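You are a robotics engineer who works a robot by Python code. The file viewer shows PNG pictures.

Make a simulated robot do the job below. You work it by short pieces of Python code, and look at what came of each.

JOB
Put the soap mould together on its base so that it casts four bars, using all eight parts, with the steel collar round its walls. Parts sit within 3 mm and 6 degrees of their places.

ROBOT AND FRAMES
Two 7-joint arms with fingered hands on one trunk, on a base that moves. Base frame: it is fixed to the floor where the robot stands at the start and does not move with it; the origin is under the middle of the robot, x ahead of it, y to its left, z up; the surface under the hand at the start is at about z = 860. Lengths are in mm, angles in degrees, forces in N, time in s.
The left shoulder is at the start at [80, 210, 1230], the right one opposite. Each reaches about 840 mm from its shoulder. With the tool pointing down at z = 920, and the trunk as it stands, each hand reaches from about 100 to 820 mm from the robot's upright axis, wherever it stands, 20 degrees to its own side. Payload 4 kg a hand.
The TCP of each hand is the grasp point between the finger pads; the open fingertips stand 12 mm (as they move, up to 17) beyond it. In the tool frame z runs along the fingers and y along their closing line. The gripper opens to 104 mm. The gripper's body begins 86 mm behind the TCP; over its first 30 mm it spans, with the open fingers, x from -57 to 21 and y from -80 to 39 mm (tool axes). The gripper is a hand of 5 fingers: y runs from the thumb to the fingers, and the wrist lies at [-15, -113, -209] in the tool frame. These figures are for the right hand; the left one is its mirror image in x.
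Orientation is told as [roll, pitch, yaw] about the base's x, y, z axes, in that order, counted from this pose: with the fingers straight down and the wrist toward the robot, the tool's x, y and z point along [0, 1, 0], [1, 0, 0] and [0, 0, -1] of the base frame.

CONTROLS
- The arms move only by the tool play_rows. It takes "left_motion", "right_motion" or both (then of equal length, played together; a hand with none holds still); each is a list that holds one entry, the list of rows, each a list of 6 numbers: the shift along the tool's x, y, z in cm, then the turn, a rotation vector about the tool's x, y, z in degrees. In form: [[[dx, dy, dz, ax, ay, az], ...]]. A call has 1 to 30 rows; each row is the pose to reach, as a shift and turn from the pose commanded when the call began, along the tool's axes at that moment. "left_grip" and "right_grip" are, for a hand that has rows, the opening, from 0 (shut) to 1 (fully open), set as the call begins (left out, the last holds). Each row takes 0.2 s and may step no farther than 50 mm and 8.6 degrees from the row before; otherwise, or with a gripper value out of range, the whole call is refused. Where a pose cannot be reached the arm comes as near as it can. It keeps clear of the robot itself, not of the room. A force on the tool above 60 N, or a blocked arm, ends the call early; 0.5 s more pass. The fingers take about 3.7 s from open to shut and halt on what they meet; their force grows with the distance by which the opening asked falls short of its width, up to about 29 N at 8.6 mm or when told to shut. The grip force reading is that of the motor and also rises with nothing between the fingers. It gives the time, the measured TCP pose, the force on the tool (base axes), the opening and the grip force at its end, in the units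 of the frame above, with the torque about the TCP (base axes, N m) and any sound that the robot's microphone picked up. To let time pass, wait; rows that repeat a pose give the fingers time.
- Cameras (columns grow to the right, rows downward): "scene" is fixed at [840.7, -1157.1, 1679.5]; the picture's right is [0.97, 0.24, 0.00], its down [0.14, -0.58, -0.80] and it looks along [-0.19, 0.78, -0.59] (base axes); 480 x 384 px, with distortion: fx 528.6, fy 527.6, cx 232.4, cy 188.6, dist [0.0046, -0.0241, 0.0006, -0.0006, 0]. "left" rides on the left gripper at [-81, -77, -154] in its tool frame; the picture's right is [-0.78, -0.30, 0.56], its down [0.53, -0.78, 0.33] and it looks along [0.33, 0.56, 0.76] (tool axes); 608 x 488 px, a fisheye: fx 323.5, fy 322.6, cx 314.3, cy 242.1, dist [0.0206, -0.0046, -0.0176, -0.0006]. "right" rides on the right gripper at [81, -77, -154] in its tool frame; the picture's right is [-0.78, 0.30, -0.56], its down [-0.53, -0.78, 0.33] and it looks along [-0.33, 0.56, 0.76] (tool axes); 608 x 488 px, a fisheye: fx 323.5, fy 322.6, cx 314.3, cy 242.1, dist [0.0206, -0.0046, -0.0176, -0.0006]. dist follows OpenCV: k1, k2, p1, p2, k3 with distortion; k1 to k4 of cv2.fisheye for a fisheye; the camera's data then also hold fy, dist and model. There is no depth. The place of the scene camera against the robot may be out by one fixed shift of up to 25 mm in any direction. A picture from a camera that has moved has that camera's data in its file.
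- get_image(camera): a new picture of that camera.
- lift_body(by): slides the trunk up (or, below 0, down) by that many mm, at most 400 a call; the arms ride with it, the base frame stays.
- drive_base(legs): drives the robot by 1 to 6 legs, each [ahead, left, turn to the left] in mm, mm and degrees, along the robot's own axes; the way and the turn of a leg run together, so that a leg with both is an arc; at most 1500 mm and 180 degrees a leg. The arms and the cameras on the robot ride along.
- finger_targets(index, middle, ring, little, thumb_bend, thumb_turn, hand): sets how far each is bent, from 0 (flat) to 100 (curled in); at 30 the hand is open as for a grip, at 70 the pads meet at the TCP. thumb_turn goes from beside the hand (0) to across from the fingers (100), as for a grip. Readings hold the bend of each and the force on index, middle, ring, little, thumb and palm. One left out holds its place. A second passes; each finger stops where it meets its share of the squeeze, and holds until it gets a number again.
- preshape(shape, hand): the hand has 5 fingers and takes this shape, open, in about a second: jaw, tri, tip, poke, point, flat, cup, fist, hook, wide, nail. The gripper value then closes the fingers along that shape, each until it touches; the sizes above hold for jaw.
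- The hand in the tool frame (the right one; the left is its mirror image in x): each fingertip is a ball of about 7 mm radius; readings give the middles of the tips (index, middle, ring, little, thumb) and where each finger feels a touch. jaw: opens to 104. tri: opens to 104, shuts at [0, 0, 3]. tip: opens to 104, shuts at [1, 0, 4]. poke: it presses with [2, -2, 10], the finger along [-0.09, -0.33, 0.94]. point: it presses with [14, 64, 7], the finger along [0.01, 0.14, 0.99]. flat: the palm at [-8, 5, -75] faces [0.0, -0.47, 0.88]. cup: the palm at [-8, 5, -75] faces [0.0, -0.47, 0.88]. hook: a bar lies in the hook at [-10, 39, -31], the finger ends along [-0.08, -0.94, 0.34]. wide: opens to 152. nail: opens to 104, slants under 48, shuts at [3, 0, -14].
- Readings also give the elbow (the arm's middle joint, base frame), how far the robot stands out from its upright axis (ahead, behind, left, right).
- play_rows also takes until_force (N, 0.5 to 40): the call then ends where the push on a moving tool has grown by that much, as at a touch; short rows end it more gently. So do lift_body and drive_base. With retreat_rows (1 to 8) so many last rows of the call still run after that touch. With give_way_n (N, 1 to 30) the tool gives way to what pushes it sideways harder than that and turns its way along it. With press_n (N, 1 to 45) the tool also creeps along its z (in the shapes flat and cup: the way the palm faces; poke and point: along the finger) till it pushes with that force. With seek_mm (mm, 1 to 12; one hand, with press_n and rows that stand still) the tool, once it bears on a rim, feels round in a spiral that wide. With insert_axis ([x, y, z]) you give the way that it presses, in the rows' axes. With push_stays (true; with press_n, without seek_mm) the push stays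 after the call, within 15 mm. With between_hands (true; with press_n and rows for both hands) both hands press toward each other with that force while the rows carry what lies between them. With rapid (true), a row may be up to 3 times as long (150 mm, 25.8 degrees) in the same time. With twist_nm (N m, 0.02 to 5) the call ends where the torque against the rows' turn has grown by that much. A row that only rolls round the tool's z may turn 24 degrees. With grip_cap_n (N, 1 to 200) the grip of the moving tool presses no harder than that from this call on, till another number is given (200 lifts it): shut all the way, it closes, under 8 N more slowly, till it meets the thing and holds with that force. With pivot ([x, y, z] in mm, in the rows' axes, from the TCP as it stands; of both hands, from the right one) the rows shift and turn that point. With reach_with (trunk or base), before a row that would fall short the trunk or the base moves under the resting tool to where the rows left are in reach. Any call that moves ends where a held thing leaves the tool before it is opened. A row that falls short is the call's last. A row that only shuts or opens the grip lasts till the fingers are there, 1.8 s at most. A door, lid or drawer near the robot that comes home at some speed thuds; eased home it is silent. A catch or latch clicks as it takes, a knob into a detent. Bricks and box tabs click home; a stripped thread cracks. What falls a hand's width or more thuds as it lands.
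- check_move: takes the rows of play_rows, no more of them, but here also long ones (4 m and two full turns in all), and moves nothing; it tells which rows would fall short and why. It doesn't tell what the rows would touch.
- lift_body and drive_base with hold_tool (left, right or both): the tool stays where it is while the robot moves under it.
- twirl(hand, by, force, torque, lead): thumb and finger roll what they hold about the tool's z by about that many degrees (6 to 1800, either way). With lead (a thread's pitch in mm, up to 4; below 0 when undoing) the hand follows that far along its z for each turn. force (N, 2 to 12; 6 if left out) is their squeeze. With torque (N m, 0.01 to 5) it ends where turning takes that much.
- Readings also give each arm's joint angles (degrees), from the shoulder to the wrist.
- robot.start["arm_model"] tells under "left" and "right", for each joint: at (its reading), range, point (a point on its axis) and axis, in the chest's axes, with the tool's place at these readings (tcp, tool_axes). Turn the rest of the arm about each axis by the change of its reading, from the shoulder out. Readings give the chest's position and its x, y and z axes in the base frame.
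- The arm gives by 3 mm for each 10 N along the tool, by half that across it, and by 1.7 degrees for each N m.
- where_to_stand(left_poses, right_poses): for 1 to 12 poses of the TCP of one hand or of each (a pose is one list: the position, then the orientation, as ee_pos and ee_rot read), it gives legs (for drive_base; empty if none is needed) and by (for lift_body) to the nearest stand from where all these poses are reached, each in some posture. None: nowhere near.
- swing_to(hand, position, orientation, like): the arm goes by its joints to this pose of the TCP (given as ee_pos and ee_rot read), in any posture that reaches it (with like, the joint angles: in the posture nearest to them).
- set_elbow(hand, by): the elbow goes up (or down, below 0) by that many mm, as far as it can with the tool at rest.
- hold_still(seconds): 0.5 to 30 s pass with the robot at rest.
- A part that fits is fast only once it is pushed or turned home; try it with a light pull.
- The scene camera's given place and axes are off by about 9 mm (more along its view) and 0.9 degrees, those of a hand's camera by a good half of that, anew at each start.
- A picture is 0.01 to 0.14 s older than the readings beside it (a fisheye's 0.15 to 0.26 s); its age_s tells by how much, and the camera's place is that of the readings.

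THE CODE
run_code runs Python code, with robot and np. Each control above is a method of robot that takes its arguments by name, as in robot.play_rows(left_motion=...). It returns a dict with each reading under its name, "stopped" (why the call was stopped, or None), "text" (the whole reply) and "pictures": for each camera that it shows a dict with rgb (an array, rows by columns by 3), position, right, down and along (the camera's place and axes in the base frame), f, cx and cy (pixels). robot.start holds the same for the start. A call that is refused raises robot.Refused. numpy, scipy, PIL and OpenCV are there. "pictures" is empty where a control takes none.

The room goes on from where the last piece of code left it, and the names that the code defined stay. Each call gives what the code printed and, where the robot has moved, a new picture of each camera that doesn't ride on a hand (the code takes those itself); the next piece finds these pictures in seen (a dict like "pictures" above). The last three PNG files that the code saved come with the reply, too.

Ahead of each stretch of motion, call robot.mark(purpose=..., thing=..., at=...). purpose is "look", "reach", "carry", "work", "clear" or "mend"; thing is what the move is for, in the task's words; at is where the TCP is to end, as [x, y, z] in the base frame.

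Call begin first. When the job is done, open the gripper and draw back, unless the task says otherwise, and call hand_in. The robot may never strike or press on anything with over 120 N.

Request:
begin()

```text
The code runs in /workdir/runs/start0.
time: 0.0
left_ee_pos: [499.4, 87.5, 1165.5]
left_ee_rot: [0.2, 0.1, 0.0]
left_wrist_force: [-0.6, -0.5, 0.5]
left_torque: [0.01, -0.03, 0.0]
left_gripper_width: 103.6
left_finger_force: 0.1
left_shape: jaw
left_bend: [30.0, 30.0, 30.0, 30.0, 30.0, 97.0]
left_finger forces: [0.0, 0.0, 0.0, 0.0, 0.0, 0.1]
left_fingertips: [[-5.6, 58.0, 3.3], [11.3, 59.3, 3.8], [28.2, 60.1, -0.5], [43.1, 57.3, -17.8], [-0.1, -59.3, 2.7]]
left_joint angles: [-44.5, 70.6, 30.6, 100.7, -48.3, -115.4, -18.2]
left_elbow: [269.3, 5.8, 1111.4]
right_ee_pos: [453.4, -393.2, 1064.2]
right_ee_rot: [0.1, 0.0, -0.1]
right_wrist_force: [1.3, 0.6, -0.3]
right_torque: [-0.01, -0.01, 0.0]
right_gripper_width: 103.8
right_finger_force: 0.1
right_shape: jaw
right_bend: [30.0, 30.0, 30.0, 30.0, 30.0, 97.0]
right_finger forces: [0.0, 0.0, 0.0, 0.0, 0.1, 0.1]
right_fingertips: [[5.6, 58.2, 3.5], [-10.7, 58.7, 3.7], [-28.0, 59.2, -0.5], [-43.2, 56.6, -18.7], [-0.1, -59.0, 1.8]]
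right_joint angles: [45.7, 45.2, -10.1, 106.5, 31.5, -115.3, -13.7]
right_elbow: [217.3, -355.0, 1005.4]
trunk travel left (down, up): [-605.0, 235.0]
robot x, y, heading: [-4.1, 2.0, -0.1]
stands out: [576.0, 270.0, 300.0, 457.0]
chest position: [2.6, -3.1, 1229.9]
chest axes: [[1.0, 0.0, -0.0025], [0.0, 1.0, 0.0013], [0.0025, -0.0013, 1.0]]
at 0 s; pictures: scene
```

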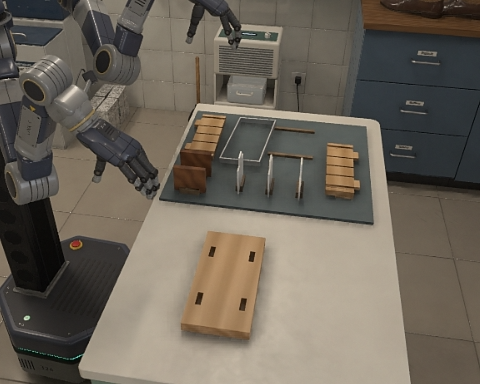

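```python
from PIL import Image
import cv2, json
print(robot.start.keys())
P={}
for c in ['scene','left','right']:
    r=robot.get_image(camera=c)
    p=r['pictures'][c]; P[c]=p
    print(c,{k:v for k,v in p.items() if k!='rgb'})
im=Image.fromarray(P['scene']['rgb'])
im.crop((140,90,400,350)).resize((1300,1300),Image.LANCZOS).save('s.png')
Image.fromarray(P['left']['rgb']).resize((1216,976),Image.LANCZOS).save('l.png')
Image.fromarray(P['right']['rgb']).resize((1216,976),Image.LANCZOS).save('r.png')
print(robot.start['arm_model'])
```

```text
dict_keys(['stopped', 'text', 'time', 'left_ee_pos', 'left_ee_rot', 'left_wrist_force', 'left_torque', 'left_gripper_width', 'left_finger_force', 'left_shape', 'left_bend', 'left_finger forces', 'left_fingertips', 'left_joint angles', 'left_elbow', 'right_ee_pos', 'right_ee_rot', 'right_wrist_force', 'right_torque', 'right_gripper_width', 'right_finger_force', 'right_shape', 'right_bend', 'right_finger forces', 'right_fingertips', 'right_joint angles', 'right_elbow', 'trunk travel left (down, up)', 'robot x, y, heading', 'stands out', 'chest position', 'chest axes', 'pictures', 'arm_model'])
scene {'position': array([  840.7, -1157.1,  1679.5]), 'right': array([0.9719, 0.2355, 0.    ]), 'down': array([ 0.14  , -0.5778, -0.8041]), 'along': array([-0.1893,  0.7815, -0.5945]), 'f': 528.6, 'cx': 232.4, 'cy': 188.6, 'fy': 527.6, 'dist': array([ 0.0046, -0.0241,  0.0006, -0.0006,  0.    ]), 'model': 'radial', 'age_s': 0.103}
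left {'position': array([ 424. ,    6.5, 1318.8]), 'right': array([-0.2958, -0.7757, -0.5575]), 'down': array([-0.777 ,  0.5349, -0.3319]), 'along': array([ 0.5557,  0.335 , -0.7609]), 'f': 323.5, 'cx': 314.3, 'cy': 242.1, 'fy': 322.6, 'dist': array([ 0.0206, -0.0046, -0.0176, -0.0006]), 'model': 'fisheye', 'age_s': 0.19}
right {'position': array([ 376.9, -311.9, 1219.2]), 'right': array([ 0.2954, -0.7777,  0.5549]), 'down': array([-0.7783, -0.5327, -0.3323]), 'along': array([ 0.554 , -0.3338, -0.7627]), 'f': 323.5, 'cx': 314.3, 'cy': 242.1, 'fy': 322.6, 'dist': array([ 0.0206, -0.0046, -0.0176, -0.0006]), 'model': 'fisheye', 'age_s': 0.219}
{'left': {'at': [-44.53, 70.61, 30.56, 100.69, -48.27, -115.42, -18.16], 'range': [[-107.0, 107.0], [-66.0, 124.0], [-147.0, 147.0], [2.0, 147.0], [-164.0, 164.0], [-115.0, 115.0], [-172.0, 172.0]], 'point': [[76.7, 211.7, 70.0], [76.9, 211.6, 0.0], [137.5, 152.0, -29.6], [267.7, 9.8, -115.1], [293.1, 49.3, -29.0], [379.5, 107.0, 146.5], [421.9, 107.0, 90.8]], 'axis': [[-0.0025, 0.0013, 1.0], [-0.7013, -0.7128, -0.0008], [-0.6733, 0.662, 0.3294], [-0.4849, -0.7316, 0.4793], [-0.4237, -0.2829, -0.8605], [0.2482, -0.9499, 0.1901], [-0.6049, 0.0013, 0.7963]], 'slides': [False, False, False, False, False, False, False], 'tcp': [493.8, 91.7, -62.2], 'tool_axes': [[-0.0001, 1.0, -0.0017], [1.0, 0.0001, 0.0039], [0.0039, -0.0017, -1.0]]}, 'right': {'at': [45.72, 45.25, -10.06, 106.46, 31.51, -115.26, -13.7], 'range': [[-107.0, 107.0], [-66.0, 124.0], [-147.0, 147.0], [2.0, 147.0], [-164.0, 164.0], [-115.0, 115.0], [-172.0, 172.0]], 'point': [[76.7, -208.3, 70.6], [76.9, -208.4, 0.6], [121.7, -254.2, -62.6], [214.0, -353.7, -224.1], [243.4, -362.4, -130.9], [333.5, -406.0, 46.8], [375.8, -406.0, -8.9]], 'axis': [[0.0025, -0.0013, -1.0], [-0.7159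, -0.6982, -0.0009], [0.4976, -0.5093, -0.7021], [-0.6193, -0.7753, 0.1235], [0.4414, -0.2138, 0.8715], [-0.1886, -0.9716, -0.1428], [0.605, -0.0004, -0.7962]], 'slides': [False, False, False, False, False, False, False], 'tcp': [447.8, -391.1, -161.9], 'tool_axes': [[0.0001, 1.0, -0.0004], [1.0, -0.0001, 0.004], [0.004, -0.0004, -1.0]]}}
at 0 s; pictures: s.png, l.png, r.png
```

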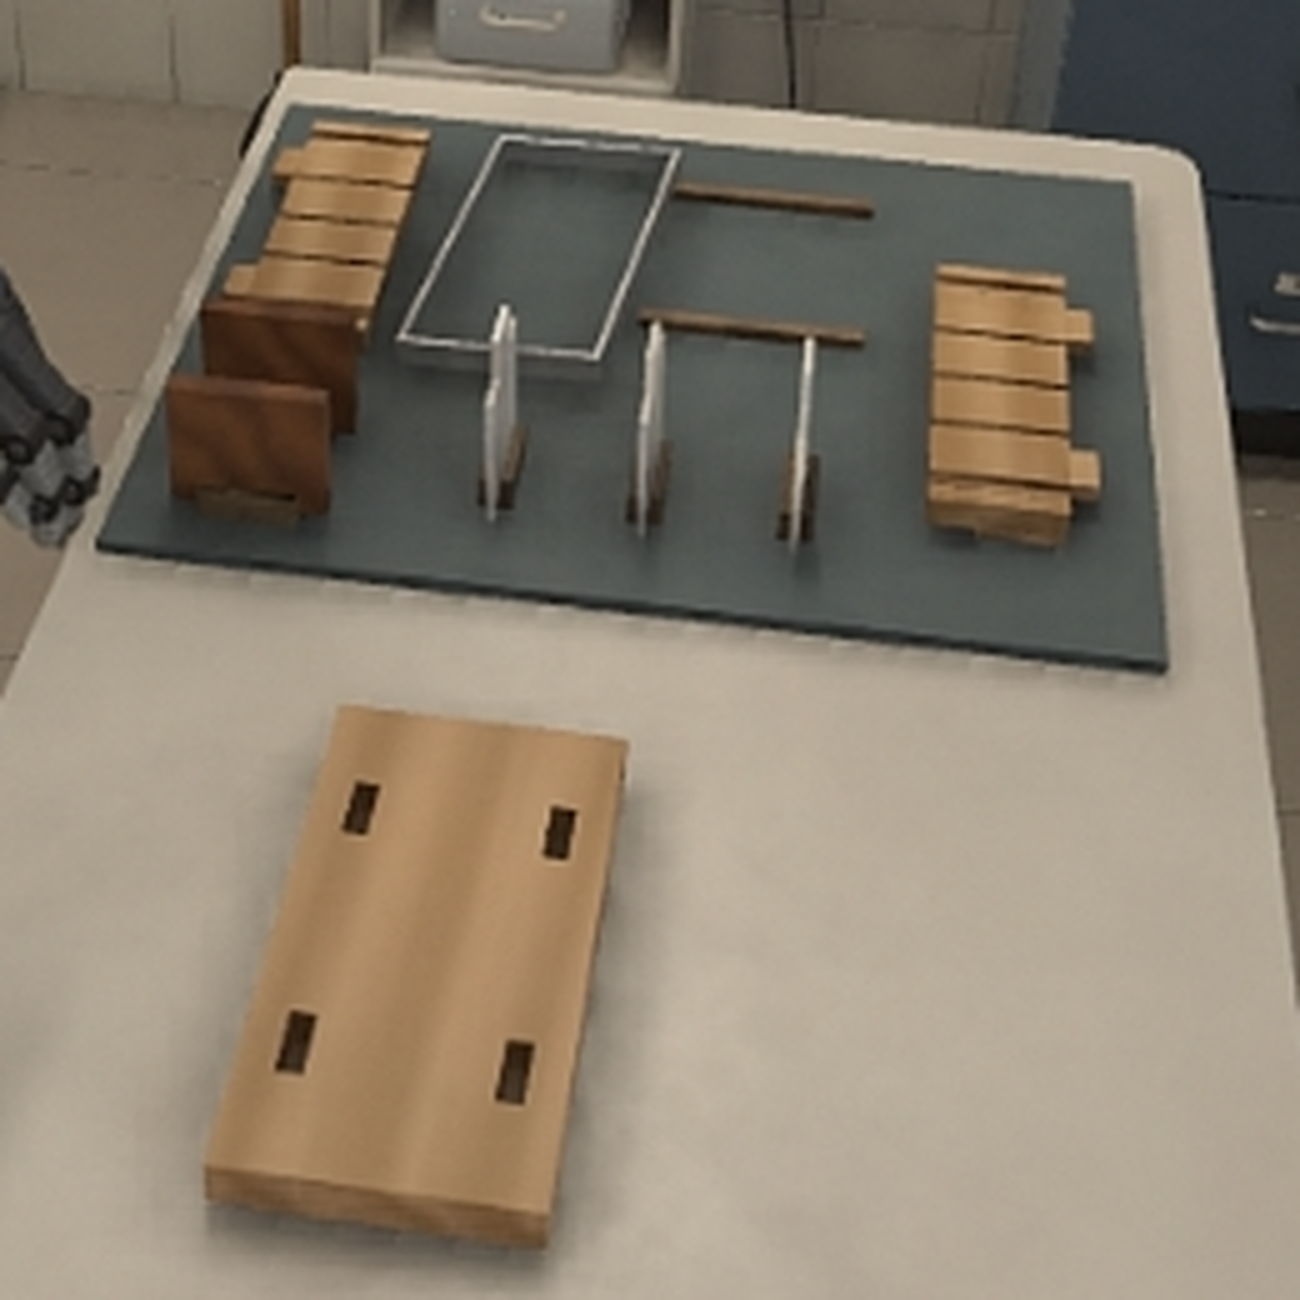

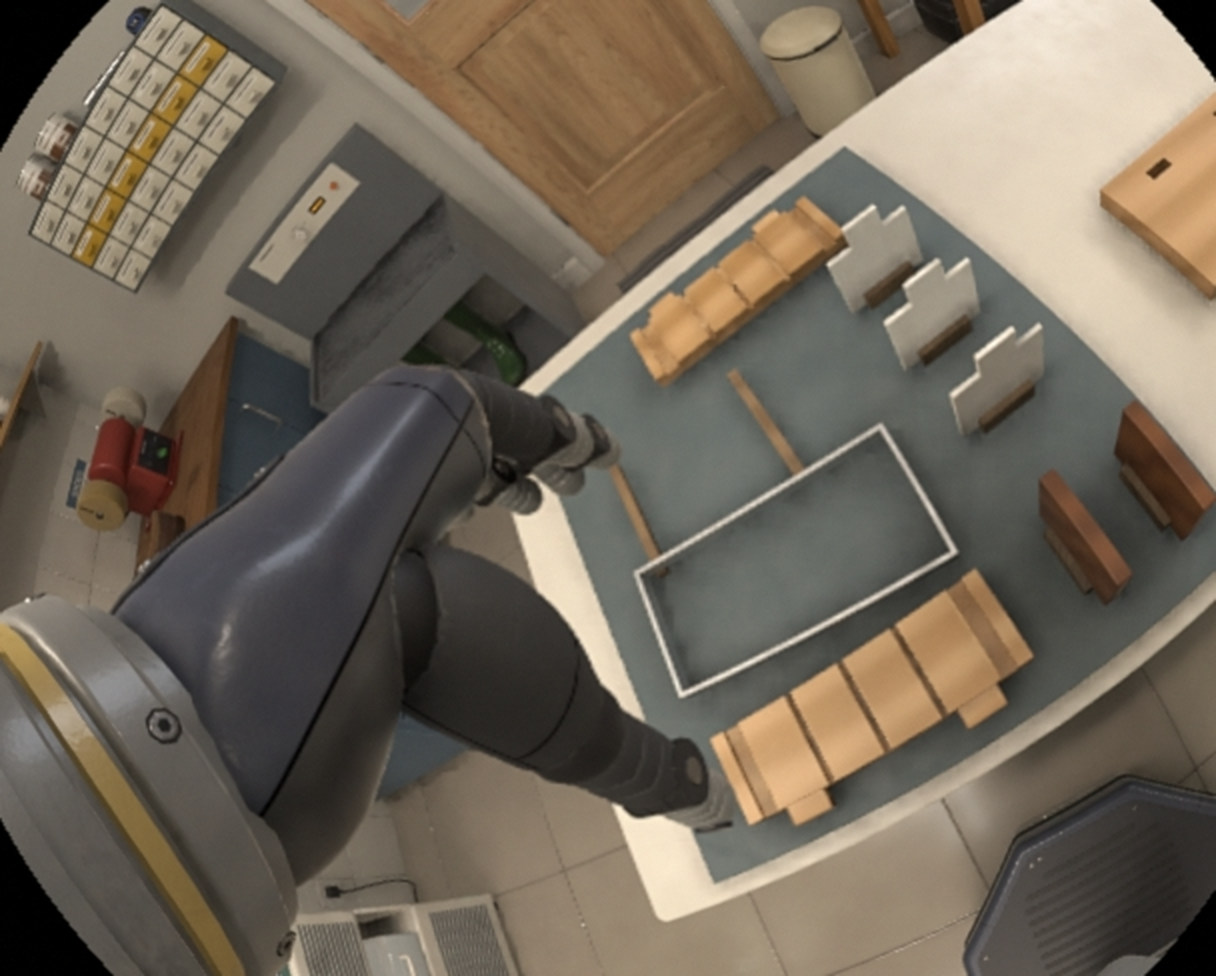

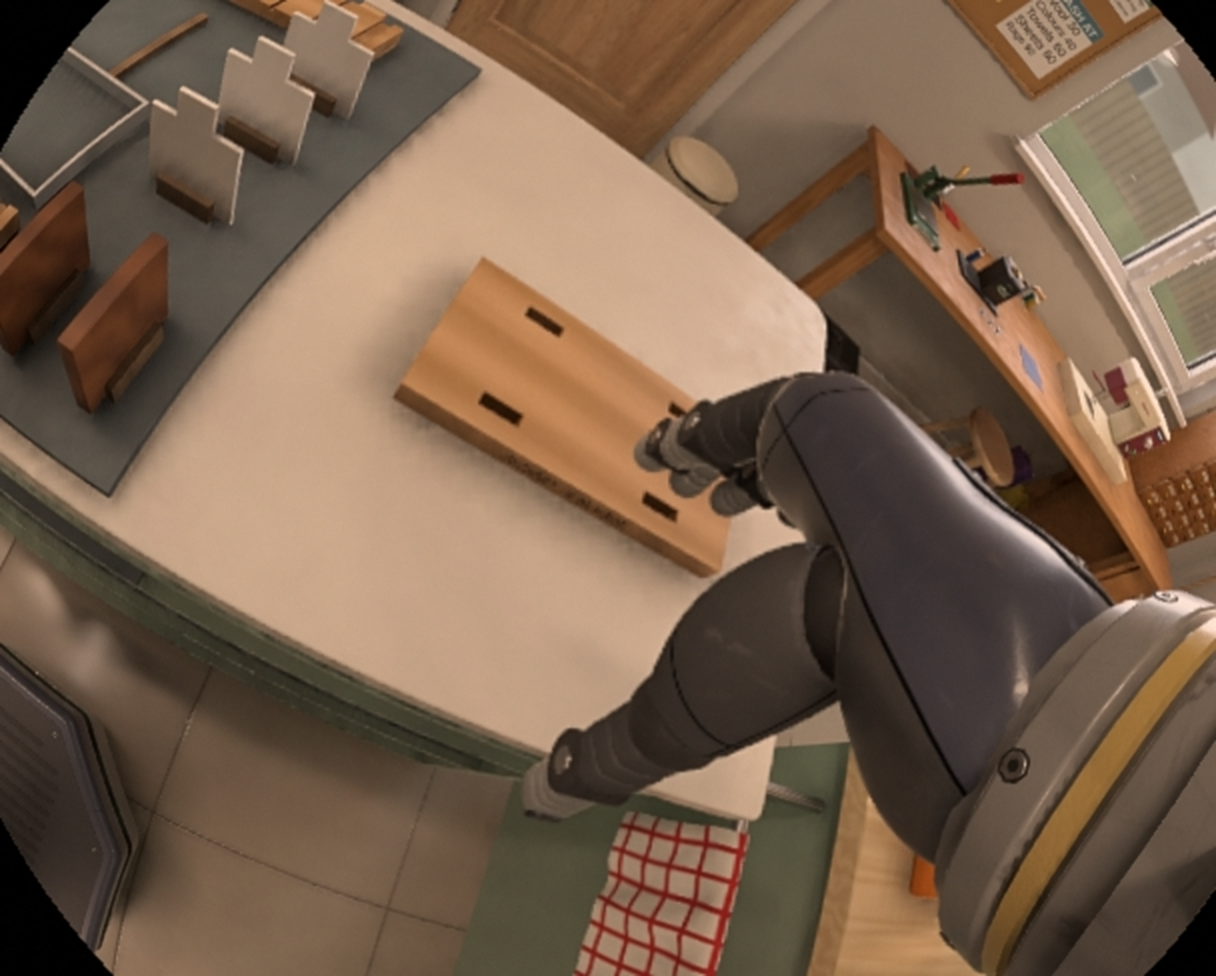

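```python
from scipy.spatial.transform import Rotation as Rot
from scipy.optimize import least_squares
from PIL import ImageDraw
np.set_printoptions(precision=2,suppress=True,linewidth=160)
def camR(p): 
    M=np.array([p['right'],p['down'],p['along']],float)
    u,s,vt=np.linalg.svd(M); return u@vt
def proj(p,X):
    X=np.asarray(X,float); sh=X.shape[:-1]
    c=(X.reshape(-1,3)-p['position'])@camR(p).T
    d=p['dist']
    if p['model']=='fisheye':
        r=np.hypot(c[:,0],c[:,1])+1e-12; th=np.arctan2(r,c[:,2])
        td=th*(1+d[0]*th**2+d[1]*th**4+d[2]*th**6+d[3]*th**8)
        td=np.where(th>1.35,5,td)
        x=c[:,0]/r*td; y=c[:,1]/r*td
    else:
        a=c[:,0]/c[:,2]; b=c[:,1]/c[:,2]; r2=a*a+b*b
        k=1+d[0]*r2+d[1]*r2**2+d[4]*r2**3
        x=a*k+2*d[2]*a*b+d[3]*(r2+2*a*a); y=b*k+d[2]*(r2+2*b*b)+2*d[3]*a*b
    return np.stack([p['f']*x+p['cx'],p['fy']*y+p['cy']],-1).reshape(sh+(2,))
def ray(p,uv):
    K=np.array([[p['f'],0,p['cx']],[0,p['fy'],p['cy']],[0,0,1]])
    uv=np.array(uv,float).reshape(-1,1,2)
    if p['model']=='fisheye': n=cv2.fisheye.undistortPoints(uv,K,np.array(p['dist'],float))
    else: n=cv2.undistortPoints(uv,K,np.array(p['dist'],float))
    n=n.reshape(-1,2); v=np.c_[n,np.ones(len(n))]@camR(p)
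    return np.squeeze(v/np.linalg.norm(v,axis=1,keepdims=True))
def onz(p,uv,z):
    v=np.atleast_2d(ray(p,uv)); t=(z-p['position'][2])/v[:,2]
    return np.squeeze(p['position']+v*t[:,None])
def tri(obs):
    A=np.zeros((3,3));b=np.zeros(3)
    for p,uv in obs:
        v=ray(p,uv);M=np.eye(3)-np.outer(v,v);A+=M;b+=M@p['position']
    X=np.linalg.solve(A,b)
    return X,[np.round(proj(p,X)-uv,1) for p,uv in obs]
def zoom(p,box,s,name=None,grid=10,gamma=1.0):
    x0,y0,x1,y1=box
    a=p['rgb'][y0:y1,x0:x1]
    if gamma!=1: a=(255*(a/255.)**gamma).astype(np.uint8)
    im=Image.fromarray(a).resize(((x1-x0)*s,(y1-y0)*s),Image.BICUBIC)
    d=ImageDraw.Draw(im)
    if grid:
        for x in range((x0//grid+1)*grid,x1,grid):
            X=(x-x0+.5)*s; d.line([X,0,X,8],fill='yellow'); d.text((X-8,10),str(x),fill='yellow')
        for y in range((y0//grid+1)*grid,y1,grid):
            Y=(y-y0+.5)*s; d.line([0,Y,8,Y],fill='yellow'); d.text((10,Y-5),str(y),fill='yellow')
    if name: im.save(name)
    return im
def topview(p,z,xr,yr,s,name=None,grid=20):
    # image: right = -y, up = +x
    xs=np.arange(xr[1],xr[0],-1/s); ys=np.arange(yr[1],yr[0],-1/s)
    Xg,Yg=np.meshgrid(xs,ys,indexing='ij')
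    uv=proj(p,np.stack([Xg,Yg,np.full_like(Xg,z)],-1)).astype(np.float32)
    a=cv2.remap(p['rgb'],uv[...,0],uv[...,1],cv2.INTER_CUBIC)
    im=Image.fromarray(a); d=ImageDraw.Draw(im)
    if grid:
        gx=range(int(np.ceil(xr[0]/grid))*grid,int(xr[1]),grid); gy=range(int(np.ceil(yr[0]/grid))*grid,int(yr[1]),grid)
        for x in gx:
            d.text((2,(xr[1]-x)*s-5),str(x),fill='yellow')
            for y in gy:
                u,v=(yr[1]-y)*s,(xr[1]-x)*s; d.line([u-2,v,u+2,v],fill='cyan'); d.line([u,v-2,u,v+2],fill='cyan')
        for y in gy: d.text(((yr[1]-y)*s-10,2),str(y),fill='yellow')
    if name: im.save(name)
    return im
P0=P
zoom(P['left'],(300,70,608,440),4,'l.png',20)
zoom(P['right'],(0,0,250,250),5,'r.png',20)
zoom(P['scene'],(155,100,385,230),6,'s.png',20)
```

```text
at 0 s; pictures: l.png, r.png, s.png
```

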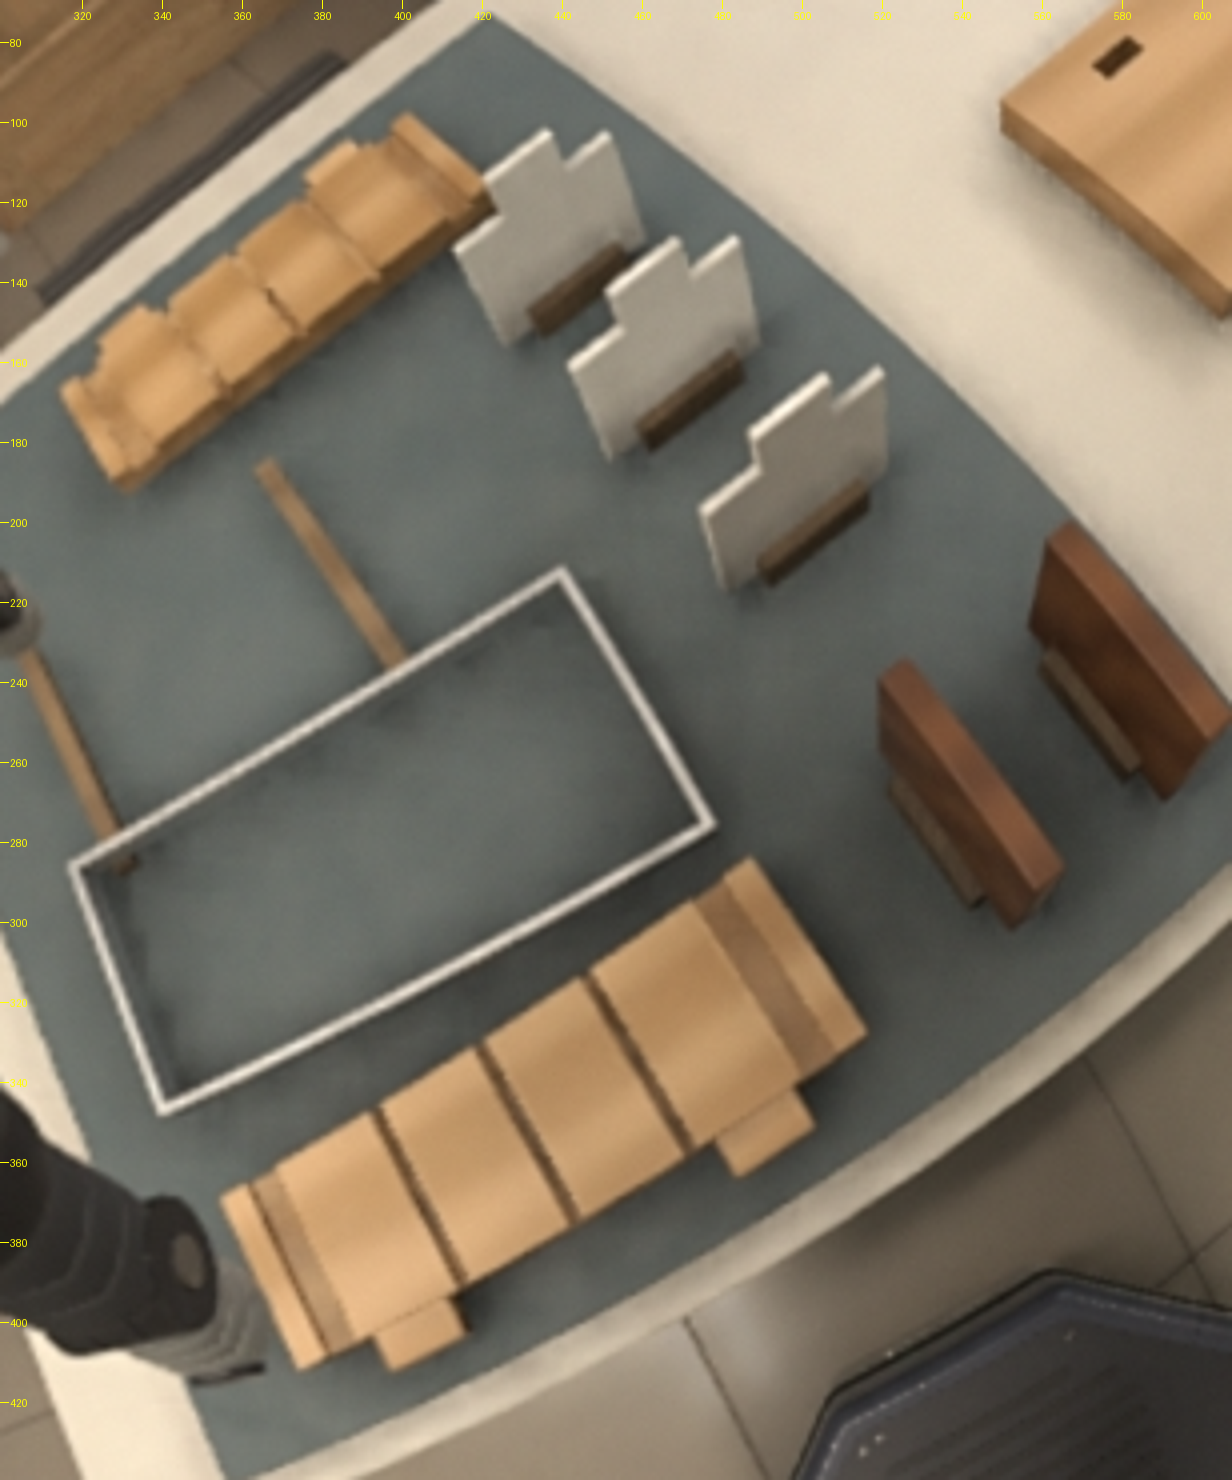

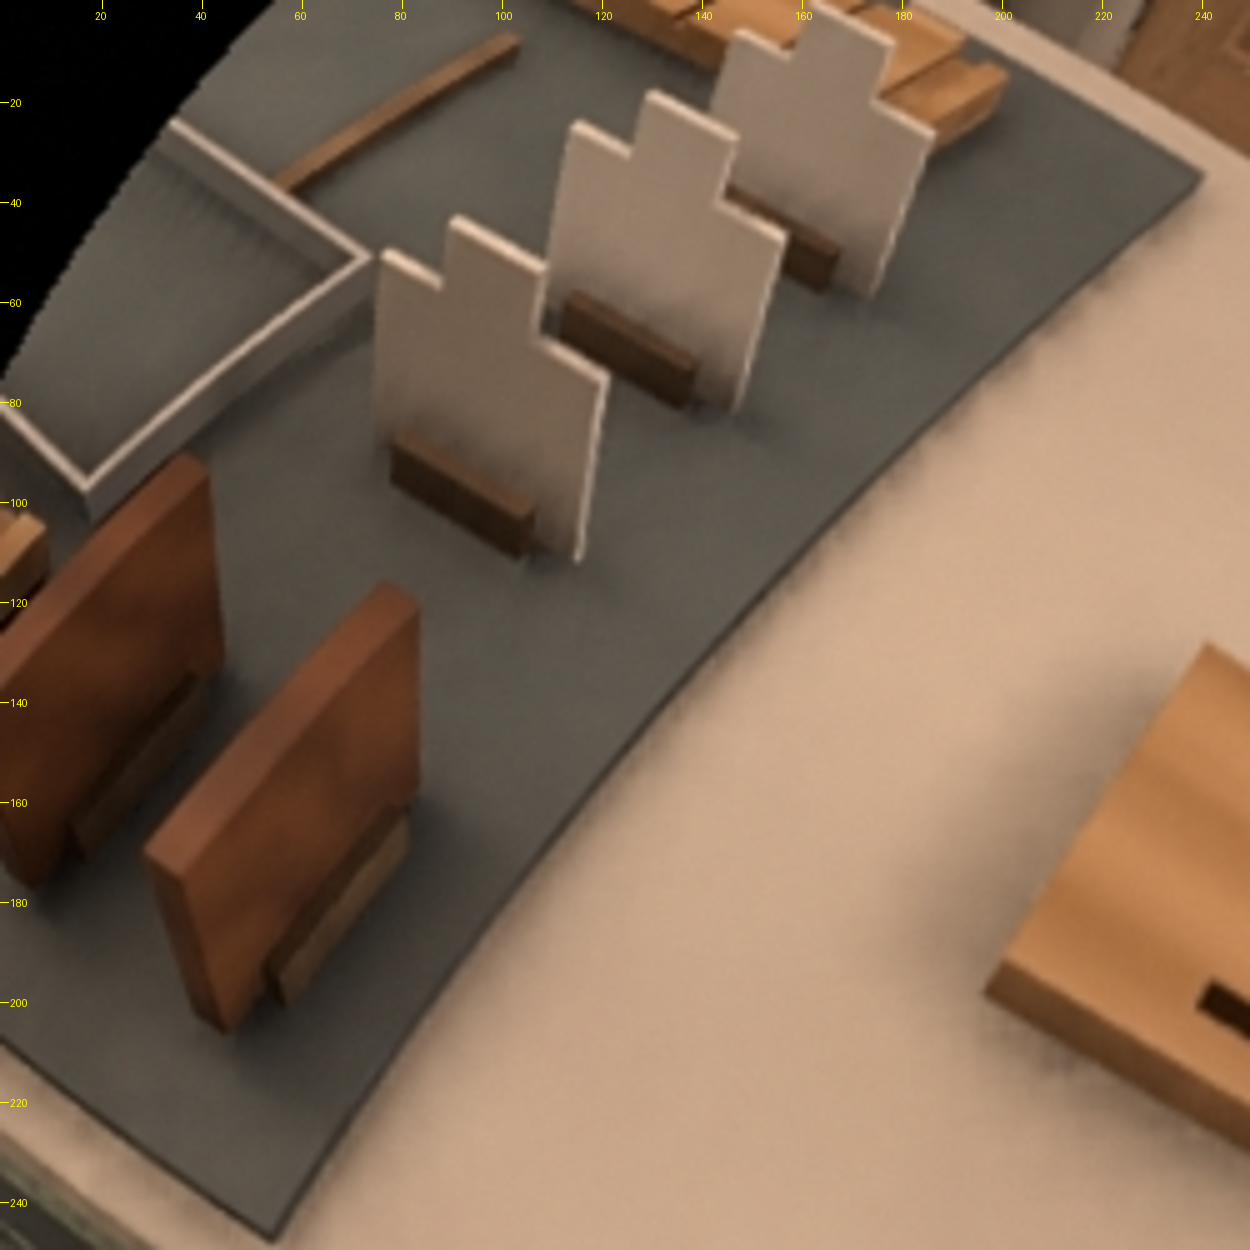

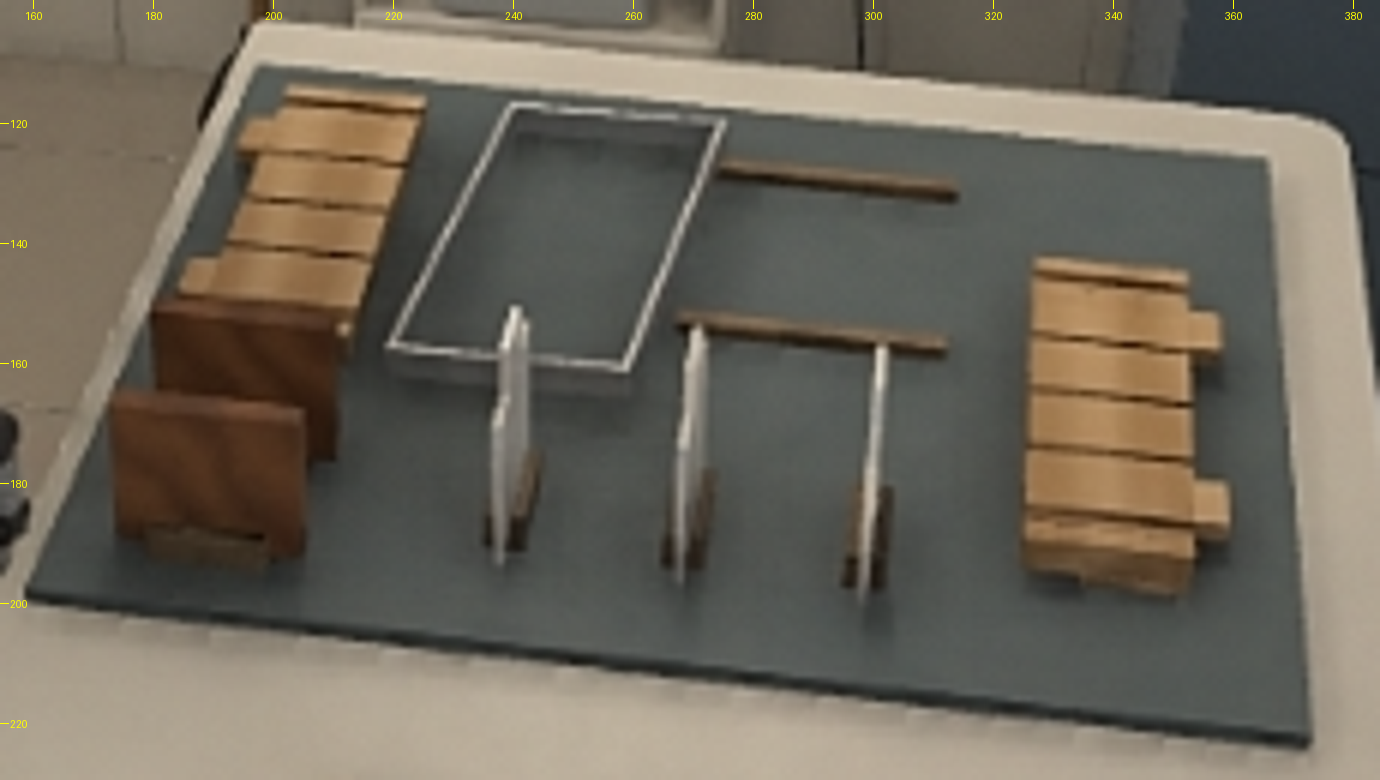

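```python
def Z(o,s): return lambda X,Y: np.array([o[0]+X/s-.5,o[1]+Y/s-.5])
L=Z((300,70),4);Rr=Z((0,0),5);S=Z((155,100),6);L2=Z((0,0),2);S5=Z((140,90),5)
pts={
'mat_FR':{'left':L2(845,148),'right':Rr(1204,174),'scene':S(1310,738)},
'mat_NR':{'right':Rr(274,1238),'scene':S(26,593)},
'mat_NL':{'left':L2(716,882),'scene':S(256,65)},
'col_FR':{'left':L(562,571),'right':Rr(366,257),'scene':S(627,369)},
'col_NR':{'left':L(711,823),'right':Rr(87,487),'scene':S(391,345)},
'col_NL':{'left':L(164,1109),'scene':S(512,104)},
'col_FL':{'left':L(74,868),'scene':S(724,122)},
'd1_tL':{'left':L(752,433),'right':Rr(456,218),'scene':S(516,307)},
'd1_tR':{'left':L(826,376),'right':Rr(545,265)},
'd1_sL':{'left':L(703,511),'right':Rr(386,252)},
'd1_sR':{'left':L(880,370),'right':Rr(606,376),'scene':S(498,409)},
'd2_tL':{'left':L(609,290),'right':Rr(652,93),'scene':S(697,326)},
'd2_tR':{'left':L(677,239),'right':Rr(736,137)},
'd2_sL':{'left':L(571,366),'right':Rr(577,124)},
'd2_sR':{'left':L(736,238),'right':Rr(785,235),'scene':S(684,430)},
'd3_tR':{'left':L(548,131),'right':Rr(893,41)},
'd3_sL':{'left':L(457,250),'right':Rr(738,32)},
'd3_sR':{'left':L(607,133),'right':Rr(934,134)},
'base_FL':{'left':L(1001,102),'right':Rr(1208,642),'scene':S5(629,741)},
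'base_NL':{'right':Rr(1002,958),'scene':S5(339,705)},
'base_NR':{'right':L2(720,570),'scene':S5(205,1163)},
'mFL':{'left':L(1118,57),'right':L2(545,321),'scene':S5(561,833)},
'mNL':{'right':L2(500.5,408.5),'scene':S5(362,808)},
'mNR':{'right':L2(660,506.5),'scene':S5(297,1043)},
'e1_NR':{'right':Rr(180,877),'scene':S(110,402)},
'e1_FR':{'left':L(1071,520),'right':Rr(419,598),'scene':S(304,417)},
'e1_FL':{'left':L(1046,538),'right':Rr(386,580)},
'e1_NL':{'left':L(1207,738),'right':Rr(144,850)},
'e2_FR':{'left':L(906,658),'right':Rr(209,465)},
'e2_NR':{'left':L(1063,866),'scene':S(152,306)},
'w2_FR':{'left':L(407,113),'right':Rr(1008,72),'scene':S(1194,540)},
'w2_NL':{'left':L(115,478),'scene':S(1035,257)},
'w2_FL':{'left':L(60,388),'scene':S(1189,270)},
'w1_FL':{'left':L(220,1199),'scene':S(427,97)},
'w1_NL':{'left':L(301,1370),'scene':S(286,87)},
}
for k,o in pts.items():
    X,r=tri([(P0[c],uv) for c,uv in o.items()]); print(k,X,r)
def adj(p,d):
    q=dict(p); Rm=Rot.from_rotvec(np.radians(d[3:6])).as_matrix()
    q['position']=p['position']+d[:3]
    for k in ['right','down','along']: q[k]=Rm@p[k]
    return q
cams=['scene','left','right'];names=list(pts)
X0=np.array([tri([(P0[c],uv) for c,uv in pts[k].items()])[0] for k in names])
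def f(v):
    r=[];Q={c:adj(P0[c],v[6*i:6*i+6]) for i,c in enumerate(cams)};X=v[18:].reshape(-1,3)
    for j,k in enumerate(names):
        for c,uv in pts[k].items(): r+=list((proj(Q[c],X[j])-uv)/0.4)
    r+=list(v[:3]/12)+list(v[3:6]/0.6)+list(v[6:9]/3)+list(v[9:12]/.35)+list(v[12:15]/3)+list(v[15:18]/.35)
    return np.array(r)
sol=least_squares(f,np.r_[np.zeros(18),X0.ravel()],loss='soft_l1')
print(sol.x[:18].reshape(3,6),sol.cost)
Q0={c:adj(P0[c],sol.x[6*i:6*i+6]) for i,c in enumerate(cams)}
for k,o in pts.items():
    X,r=tri([(Q0[c],uv) for c,uv in o.items()]); print(k,X,r)
```

```text
mat_FR [ 939.37 -157.26  875.05] [array([ 2.5, -0.1]), array([-1.6, -3.1]), array([0.7, 1.4])]
mat_NR [ 430.02 -205.9   897.74] [array([0.3, 4.5]), array([ 1.5, -0.9])]
mat_NL [402.38 226.76 910.5 ] [array([4.3, 4. ]), array([ 2.6, -0.7])]
col_FR [640.39 -14.6  907.47] [array([ 4.7, -0.8]), array([-4.5, -4.2]), array([1.7, 2. ])]
col_NR [535.71 -12.78 902.42] [array([ 6.1, -0.8]), array([-5.8, -3.4]), array([2.6, 2.1])]
col_NL [537.86 199.55 919.62] [array([2. , 1.4]), array([ 1. , -0.6])]
col_FL [641.19 202.06 920.24] [array([0.4, 0.2]), array([ 0.2, -0.2])]
d1_tL [606.07 -83.11 975.96] [array([ 5.7, -0.9]), array([-5.4, -5.3]), array([2. , 2.4])]
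d1_tR [ 619.94 -111.91  960.18] [array([-0.1, -0.3]), array([-0.3,  0.2])]
d1_sL [618.02 -57.14 936.53] [array([-0.1, -0.4]), array([-0.4,  0.3])]
d1_sR [ 608.87 -134.49  957.74] [array([ 5.4, -1.3]), array([-6. , -7.2]), array([1.3, 3.1])]
d2_tL [679.26 -78.18 974.65] [array([ 4.8, -0.7]), array([-4.1, -5.6]), array([1.4, 2.4])]
d2_tR [ 695.91 -107.03  958.4 ] [array([0.1, 0.3]), array([ 0.2, -0.2])]
d2_sL [694.18 -52.37 935.36] [array([-0., -0.]), array([-0.,  0.])]
d2_sR [ 682.18 -129.51  956.13] [array([ 4.1, -1.2]), array([-4.4, -6.8]), array([0.7, 3.1])]
d3_tR [ 771.17 -101.91  958.5 ] [array([0.2, 0.5]), array([ 0.5, -0.3])]
d3_sL [770.01 -47.55 934.14] [array([0.1, 0.4]), array([ 0.4, -0.3])]
d3_sR [ 774.57 -125.6   935.33] [array([0.2, 0.5]), array([ 0.5, -0.4])]
base_FL [ 707.47 -285.65  892.34] [array([2.8, 0.4]), array([-1.7, -2.4]), array([1.2, 0.7])]
base_NL [ 575.85 -297.7   900.02] [array([0.1, 1.3]), array([ 0.5, -0.4])]
base_NR [ 596.66 -547.26  888.47] [array([0.3, 2.8]), array([ 2. , -0.8])]
mFL [ 690.89 -348.8   892.71] [array([2.8, 1.1]), array([-0.9, -1.7]), array([1.7, 0.2])]
mNL [ 602.71 -355.95  896.23] [array([0.1, 1.4]), array([ 0.6, -0.5])]
mNR [ 612.75 -484.03  890.03] [array([0.2, 2.2]), array([ 1.4, -0.7])]
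e1_NR [ 456.52 -174.43  972.3 ] [array([0. , 0.1]), array([ 0., -0.])]
e1_FR [ 534.47 -150.92  955.69] [array([ 5.3, -1.1]), array([-6.3, -4.2]), array([2.1, 2.1])]
e1_FL [ 543.29 -140.98  938.91] [array([-0.1, -0.3]), array([-0.3,  0.3])]
e1_NL [ 465.66 -145.39  939.66] [array([-0.3, -0.9]), array([-0.8,  0.8])]
e2_FR [539.51 -81.38 938.93] [array([-0.3, -1. ]), array([-0.9,  0.8])]
e2_NR [451.52 -83.38 961.21] [array([5.4, 4.3]), array([ 3.1, -0.2])]
w2_FR [885.09 -82.6  903.16] [array([ 2.3, -0.7]), array([-2.2, -5.1]), array([-0.,  3.])]
w2_NL [799.99 125.43 910.65] [array([-0.2, -0.1]), array([-0.1,  0.1])]
w2_FL [869.59 131.24 909.65] [array([-0.4, -0.2]), array([-0.2,  0.3])]
w1_FL [498.28 188.86 924.28] [array([2.7, 2. ]), array([ 1.4, -0.6])]
w1_NL [431.53 181.53 925.46] [array([4.5, 3.9]), array([ 2.5, -0.7])]
[[-3.48  0.61 -7.44 -0.44 -0.83 -0.67]
 [ 2.31  1.23 -1.92  0.17  0.11  0.08]
 [-1.93 -1.28  2.72  0.04 -0.02  0.34]] 26.452692830956025
mat_FR [ 958.88 -155.06  859.41] [array([ 0.3, -0. ]), array([-0.3,  0.3]), array([ 0.4, -0.4])]
mat_NR [ 438.03 -189.68  859.46] [array([0. , 0.1]), array([ 0., -0.])]
mat_NL [408.97 257.44 865.28] [array([0.1, 0.1]), array([ 0.1, -0. ])]
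col_FR [654.86  -5.95 886.5 ] [array([-0.1,  0.1]), array([0.2, 0.2]), array([-0. , -0.1])]
col_NR [546.59  -3.22 879.63] [array([-0.1, -0.1]), array([0., 0.]), array([-0.1, -0. ])]
col_NL [553.19 222.74 880.8 ] [array([0., 0.]), array([ 0., -0.])]
col_FL [661.14 221.58 886.01] [array([-0.1, -0.1]), array([-0.1,  0. ])]
d1_tL [618.98 -77.93 958.71] [array([0.1, 0.1]), array([0. , 0.1]), array([ 0.1, -0.1])]
d1_tR [ 620.58 -108.67  959.4 ] [array([-0.1, -0.2]), array([-0.2,  0.1])]
d1_sL [617.95 -53.93 936.43] [array([-0., -0.]), array([-0.,  0.])]
d1_sR [ 621.95 -131.19  940.24] [array([ 0. , -0.6]), array([-0.9, -2.2]), array([-0.6,  1.1])]
d2_tL [694.1  -73.26 958.32] [array([0.3, 0.2]), array([-0., -0.]), array([ 0.2, -0.1])]
d2_tR [ 696.26 -103.76  958.12] [array([-0., -0.]), array([-0.,  0.])]
d2_sL [693.75 -49.18 935.74] [array([-0., -0.]), array([-0.,  0.])]
d2_sR [ 697.07 -126.43  939.65] [array([-0.2, -0.6]), array([-0.6, -1.6]), array([-0.6,  1.1])]
d3_tR [770.99 -98.63 958.69] [array([0., 0.]), array([ 0., -0.])]
d3_sL [769.01 -44.39 934.95] [array([0.1, 0.2]), array([ 0.2, -0.1])]
d3_sR [ 774.94 -122.28  935.  ] [array([0. , 0.1]), array([ 0.1, -0. ])]
base_FL [ 722.3  -287.73  876.17] [array([-0.3, -0.1]), array([0.1, 0.2]), array([-0.2, -0. ])]
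base_NL [ 591.46 -295.47  876.76] [array([0. , 0.2]), array([ 0.1, -0.1])]
base_NR [ 609.8  -555.44  876.6 ] [array([0., 0.]), array([ 0., -0.])]
mFL [ 704.97 -352.81  877.37] [array([0. , 0.2]), array([0.2, 0.1]), array([ 0.1, -0.1])]
mNL [ 618.4  -357.68  876.71] [array([0. , 0.1]), array([ 0., -0.])]
mNR [ 626.99 -490.9   876.09] [array([-0., -0.]), array([-0.,  0.])]
e1_NR [ 466.64 -152.79  935.54] [array([-0., -0.]), array([-0.,  0.])]
e1_FR [ 545.21 -147.75  937.44] [array([-1. , -0.4]), array([ 0.3, -0.4]), array([-0.7,  0.2])]
e1_FL [ 544.23 -138.    936.75] [array([0.1, 0.2]), array([ 0.2, -0.2])]
e1_NL [ 466.1  -142.7   936.85] [array([0.1, 0.3]), array([ 0.3, -0.3])]
e2_FR [539.77 -78.21 937.9 ] [array([-0.1, -0.2]), array([-0.2,  0.2])]
e2_NR [462.65 -83.39 937.74] [array([-0., -0.]), array([-0.,  0.])]
w2_FR [904.3  -78.05 886.85] [array([-0.1, -0.3]), array([-0.2, -1. ]), array([-0.4,  0.9])]
w2_NL [822.84 135.19 884.39] [array([0.1, 0. ]), array([ 0., -0.])]
w2_FL [893.65 140.45 884.93] [array([0.1, 0. ]), array([ 0., -0.])]
w1_FL [511.35 212.17 884.67] [array([-0.1, -0.1]), array([-0.1,  0. ])]
w1_NL [440.53 205.56 884.57] [array([0.4, 0.3]), array([ 0.2, -0.1])]
at 0 s; pictures: none, as the robot has not moved
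```

```python
topview(Q0['left'],884.5,(400,940),(-200,260),2.6,'l.png')
topview(Q0['right'],877,(560,780),(-580,-260),4,'r.png')
topview(Q0['scene'],877,(560,780),(-580,-260),4,'s.png')
```

```text
at 0 s; pictures: l.png, r.png, s.png
```

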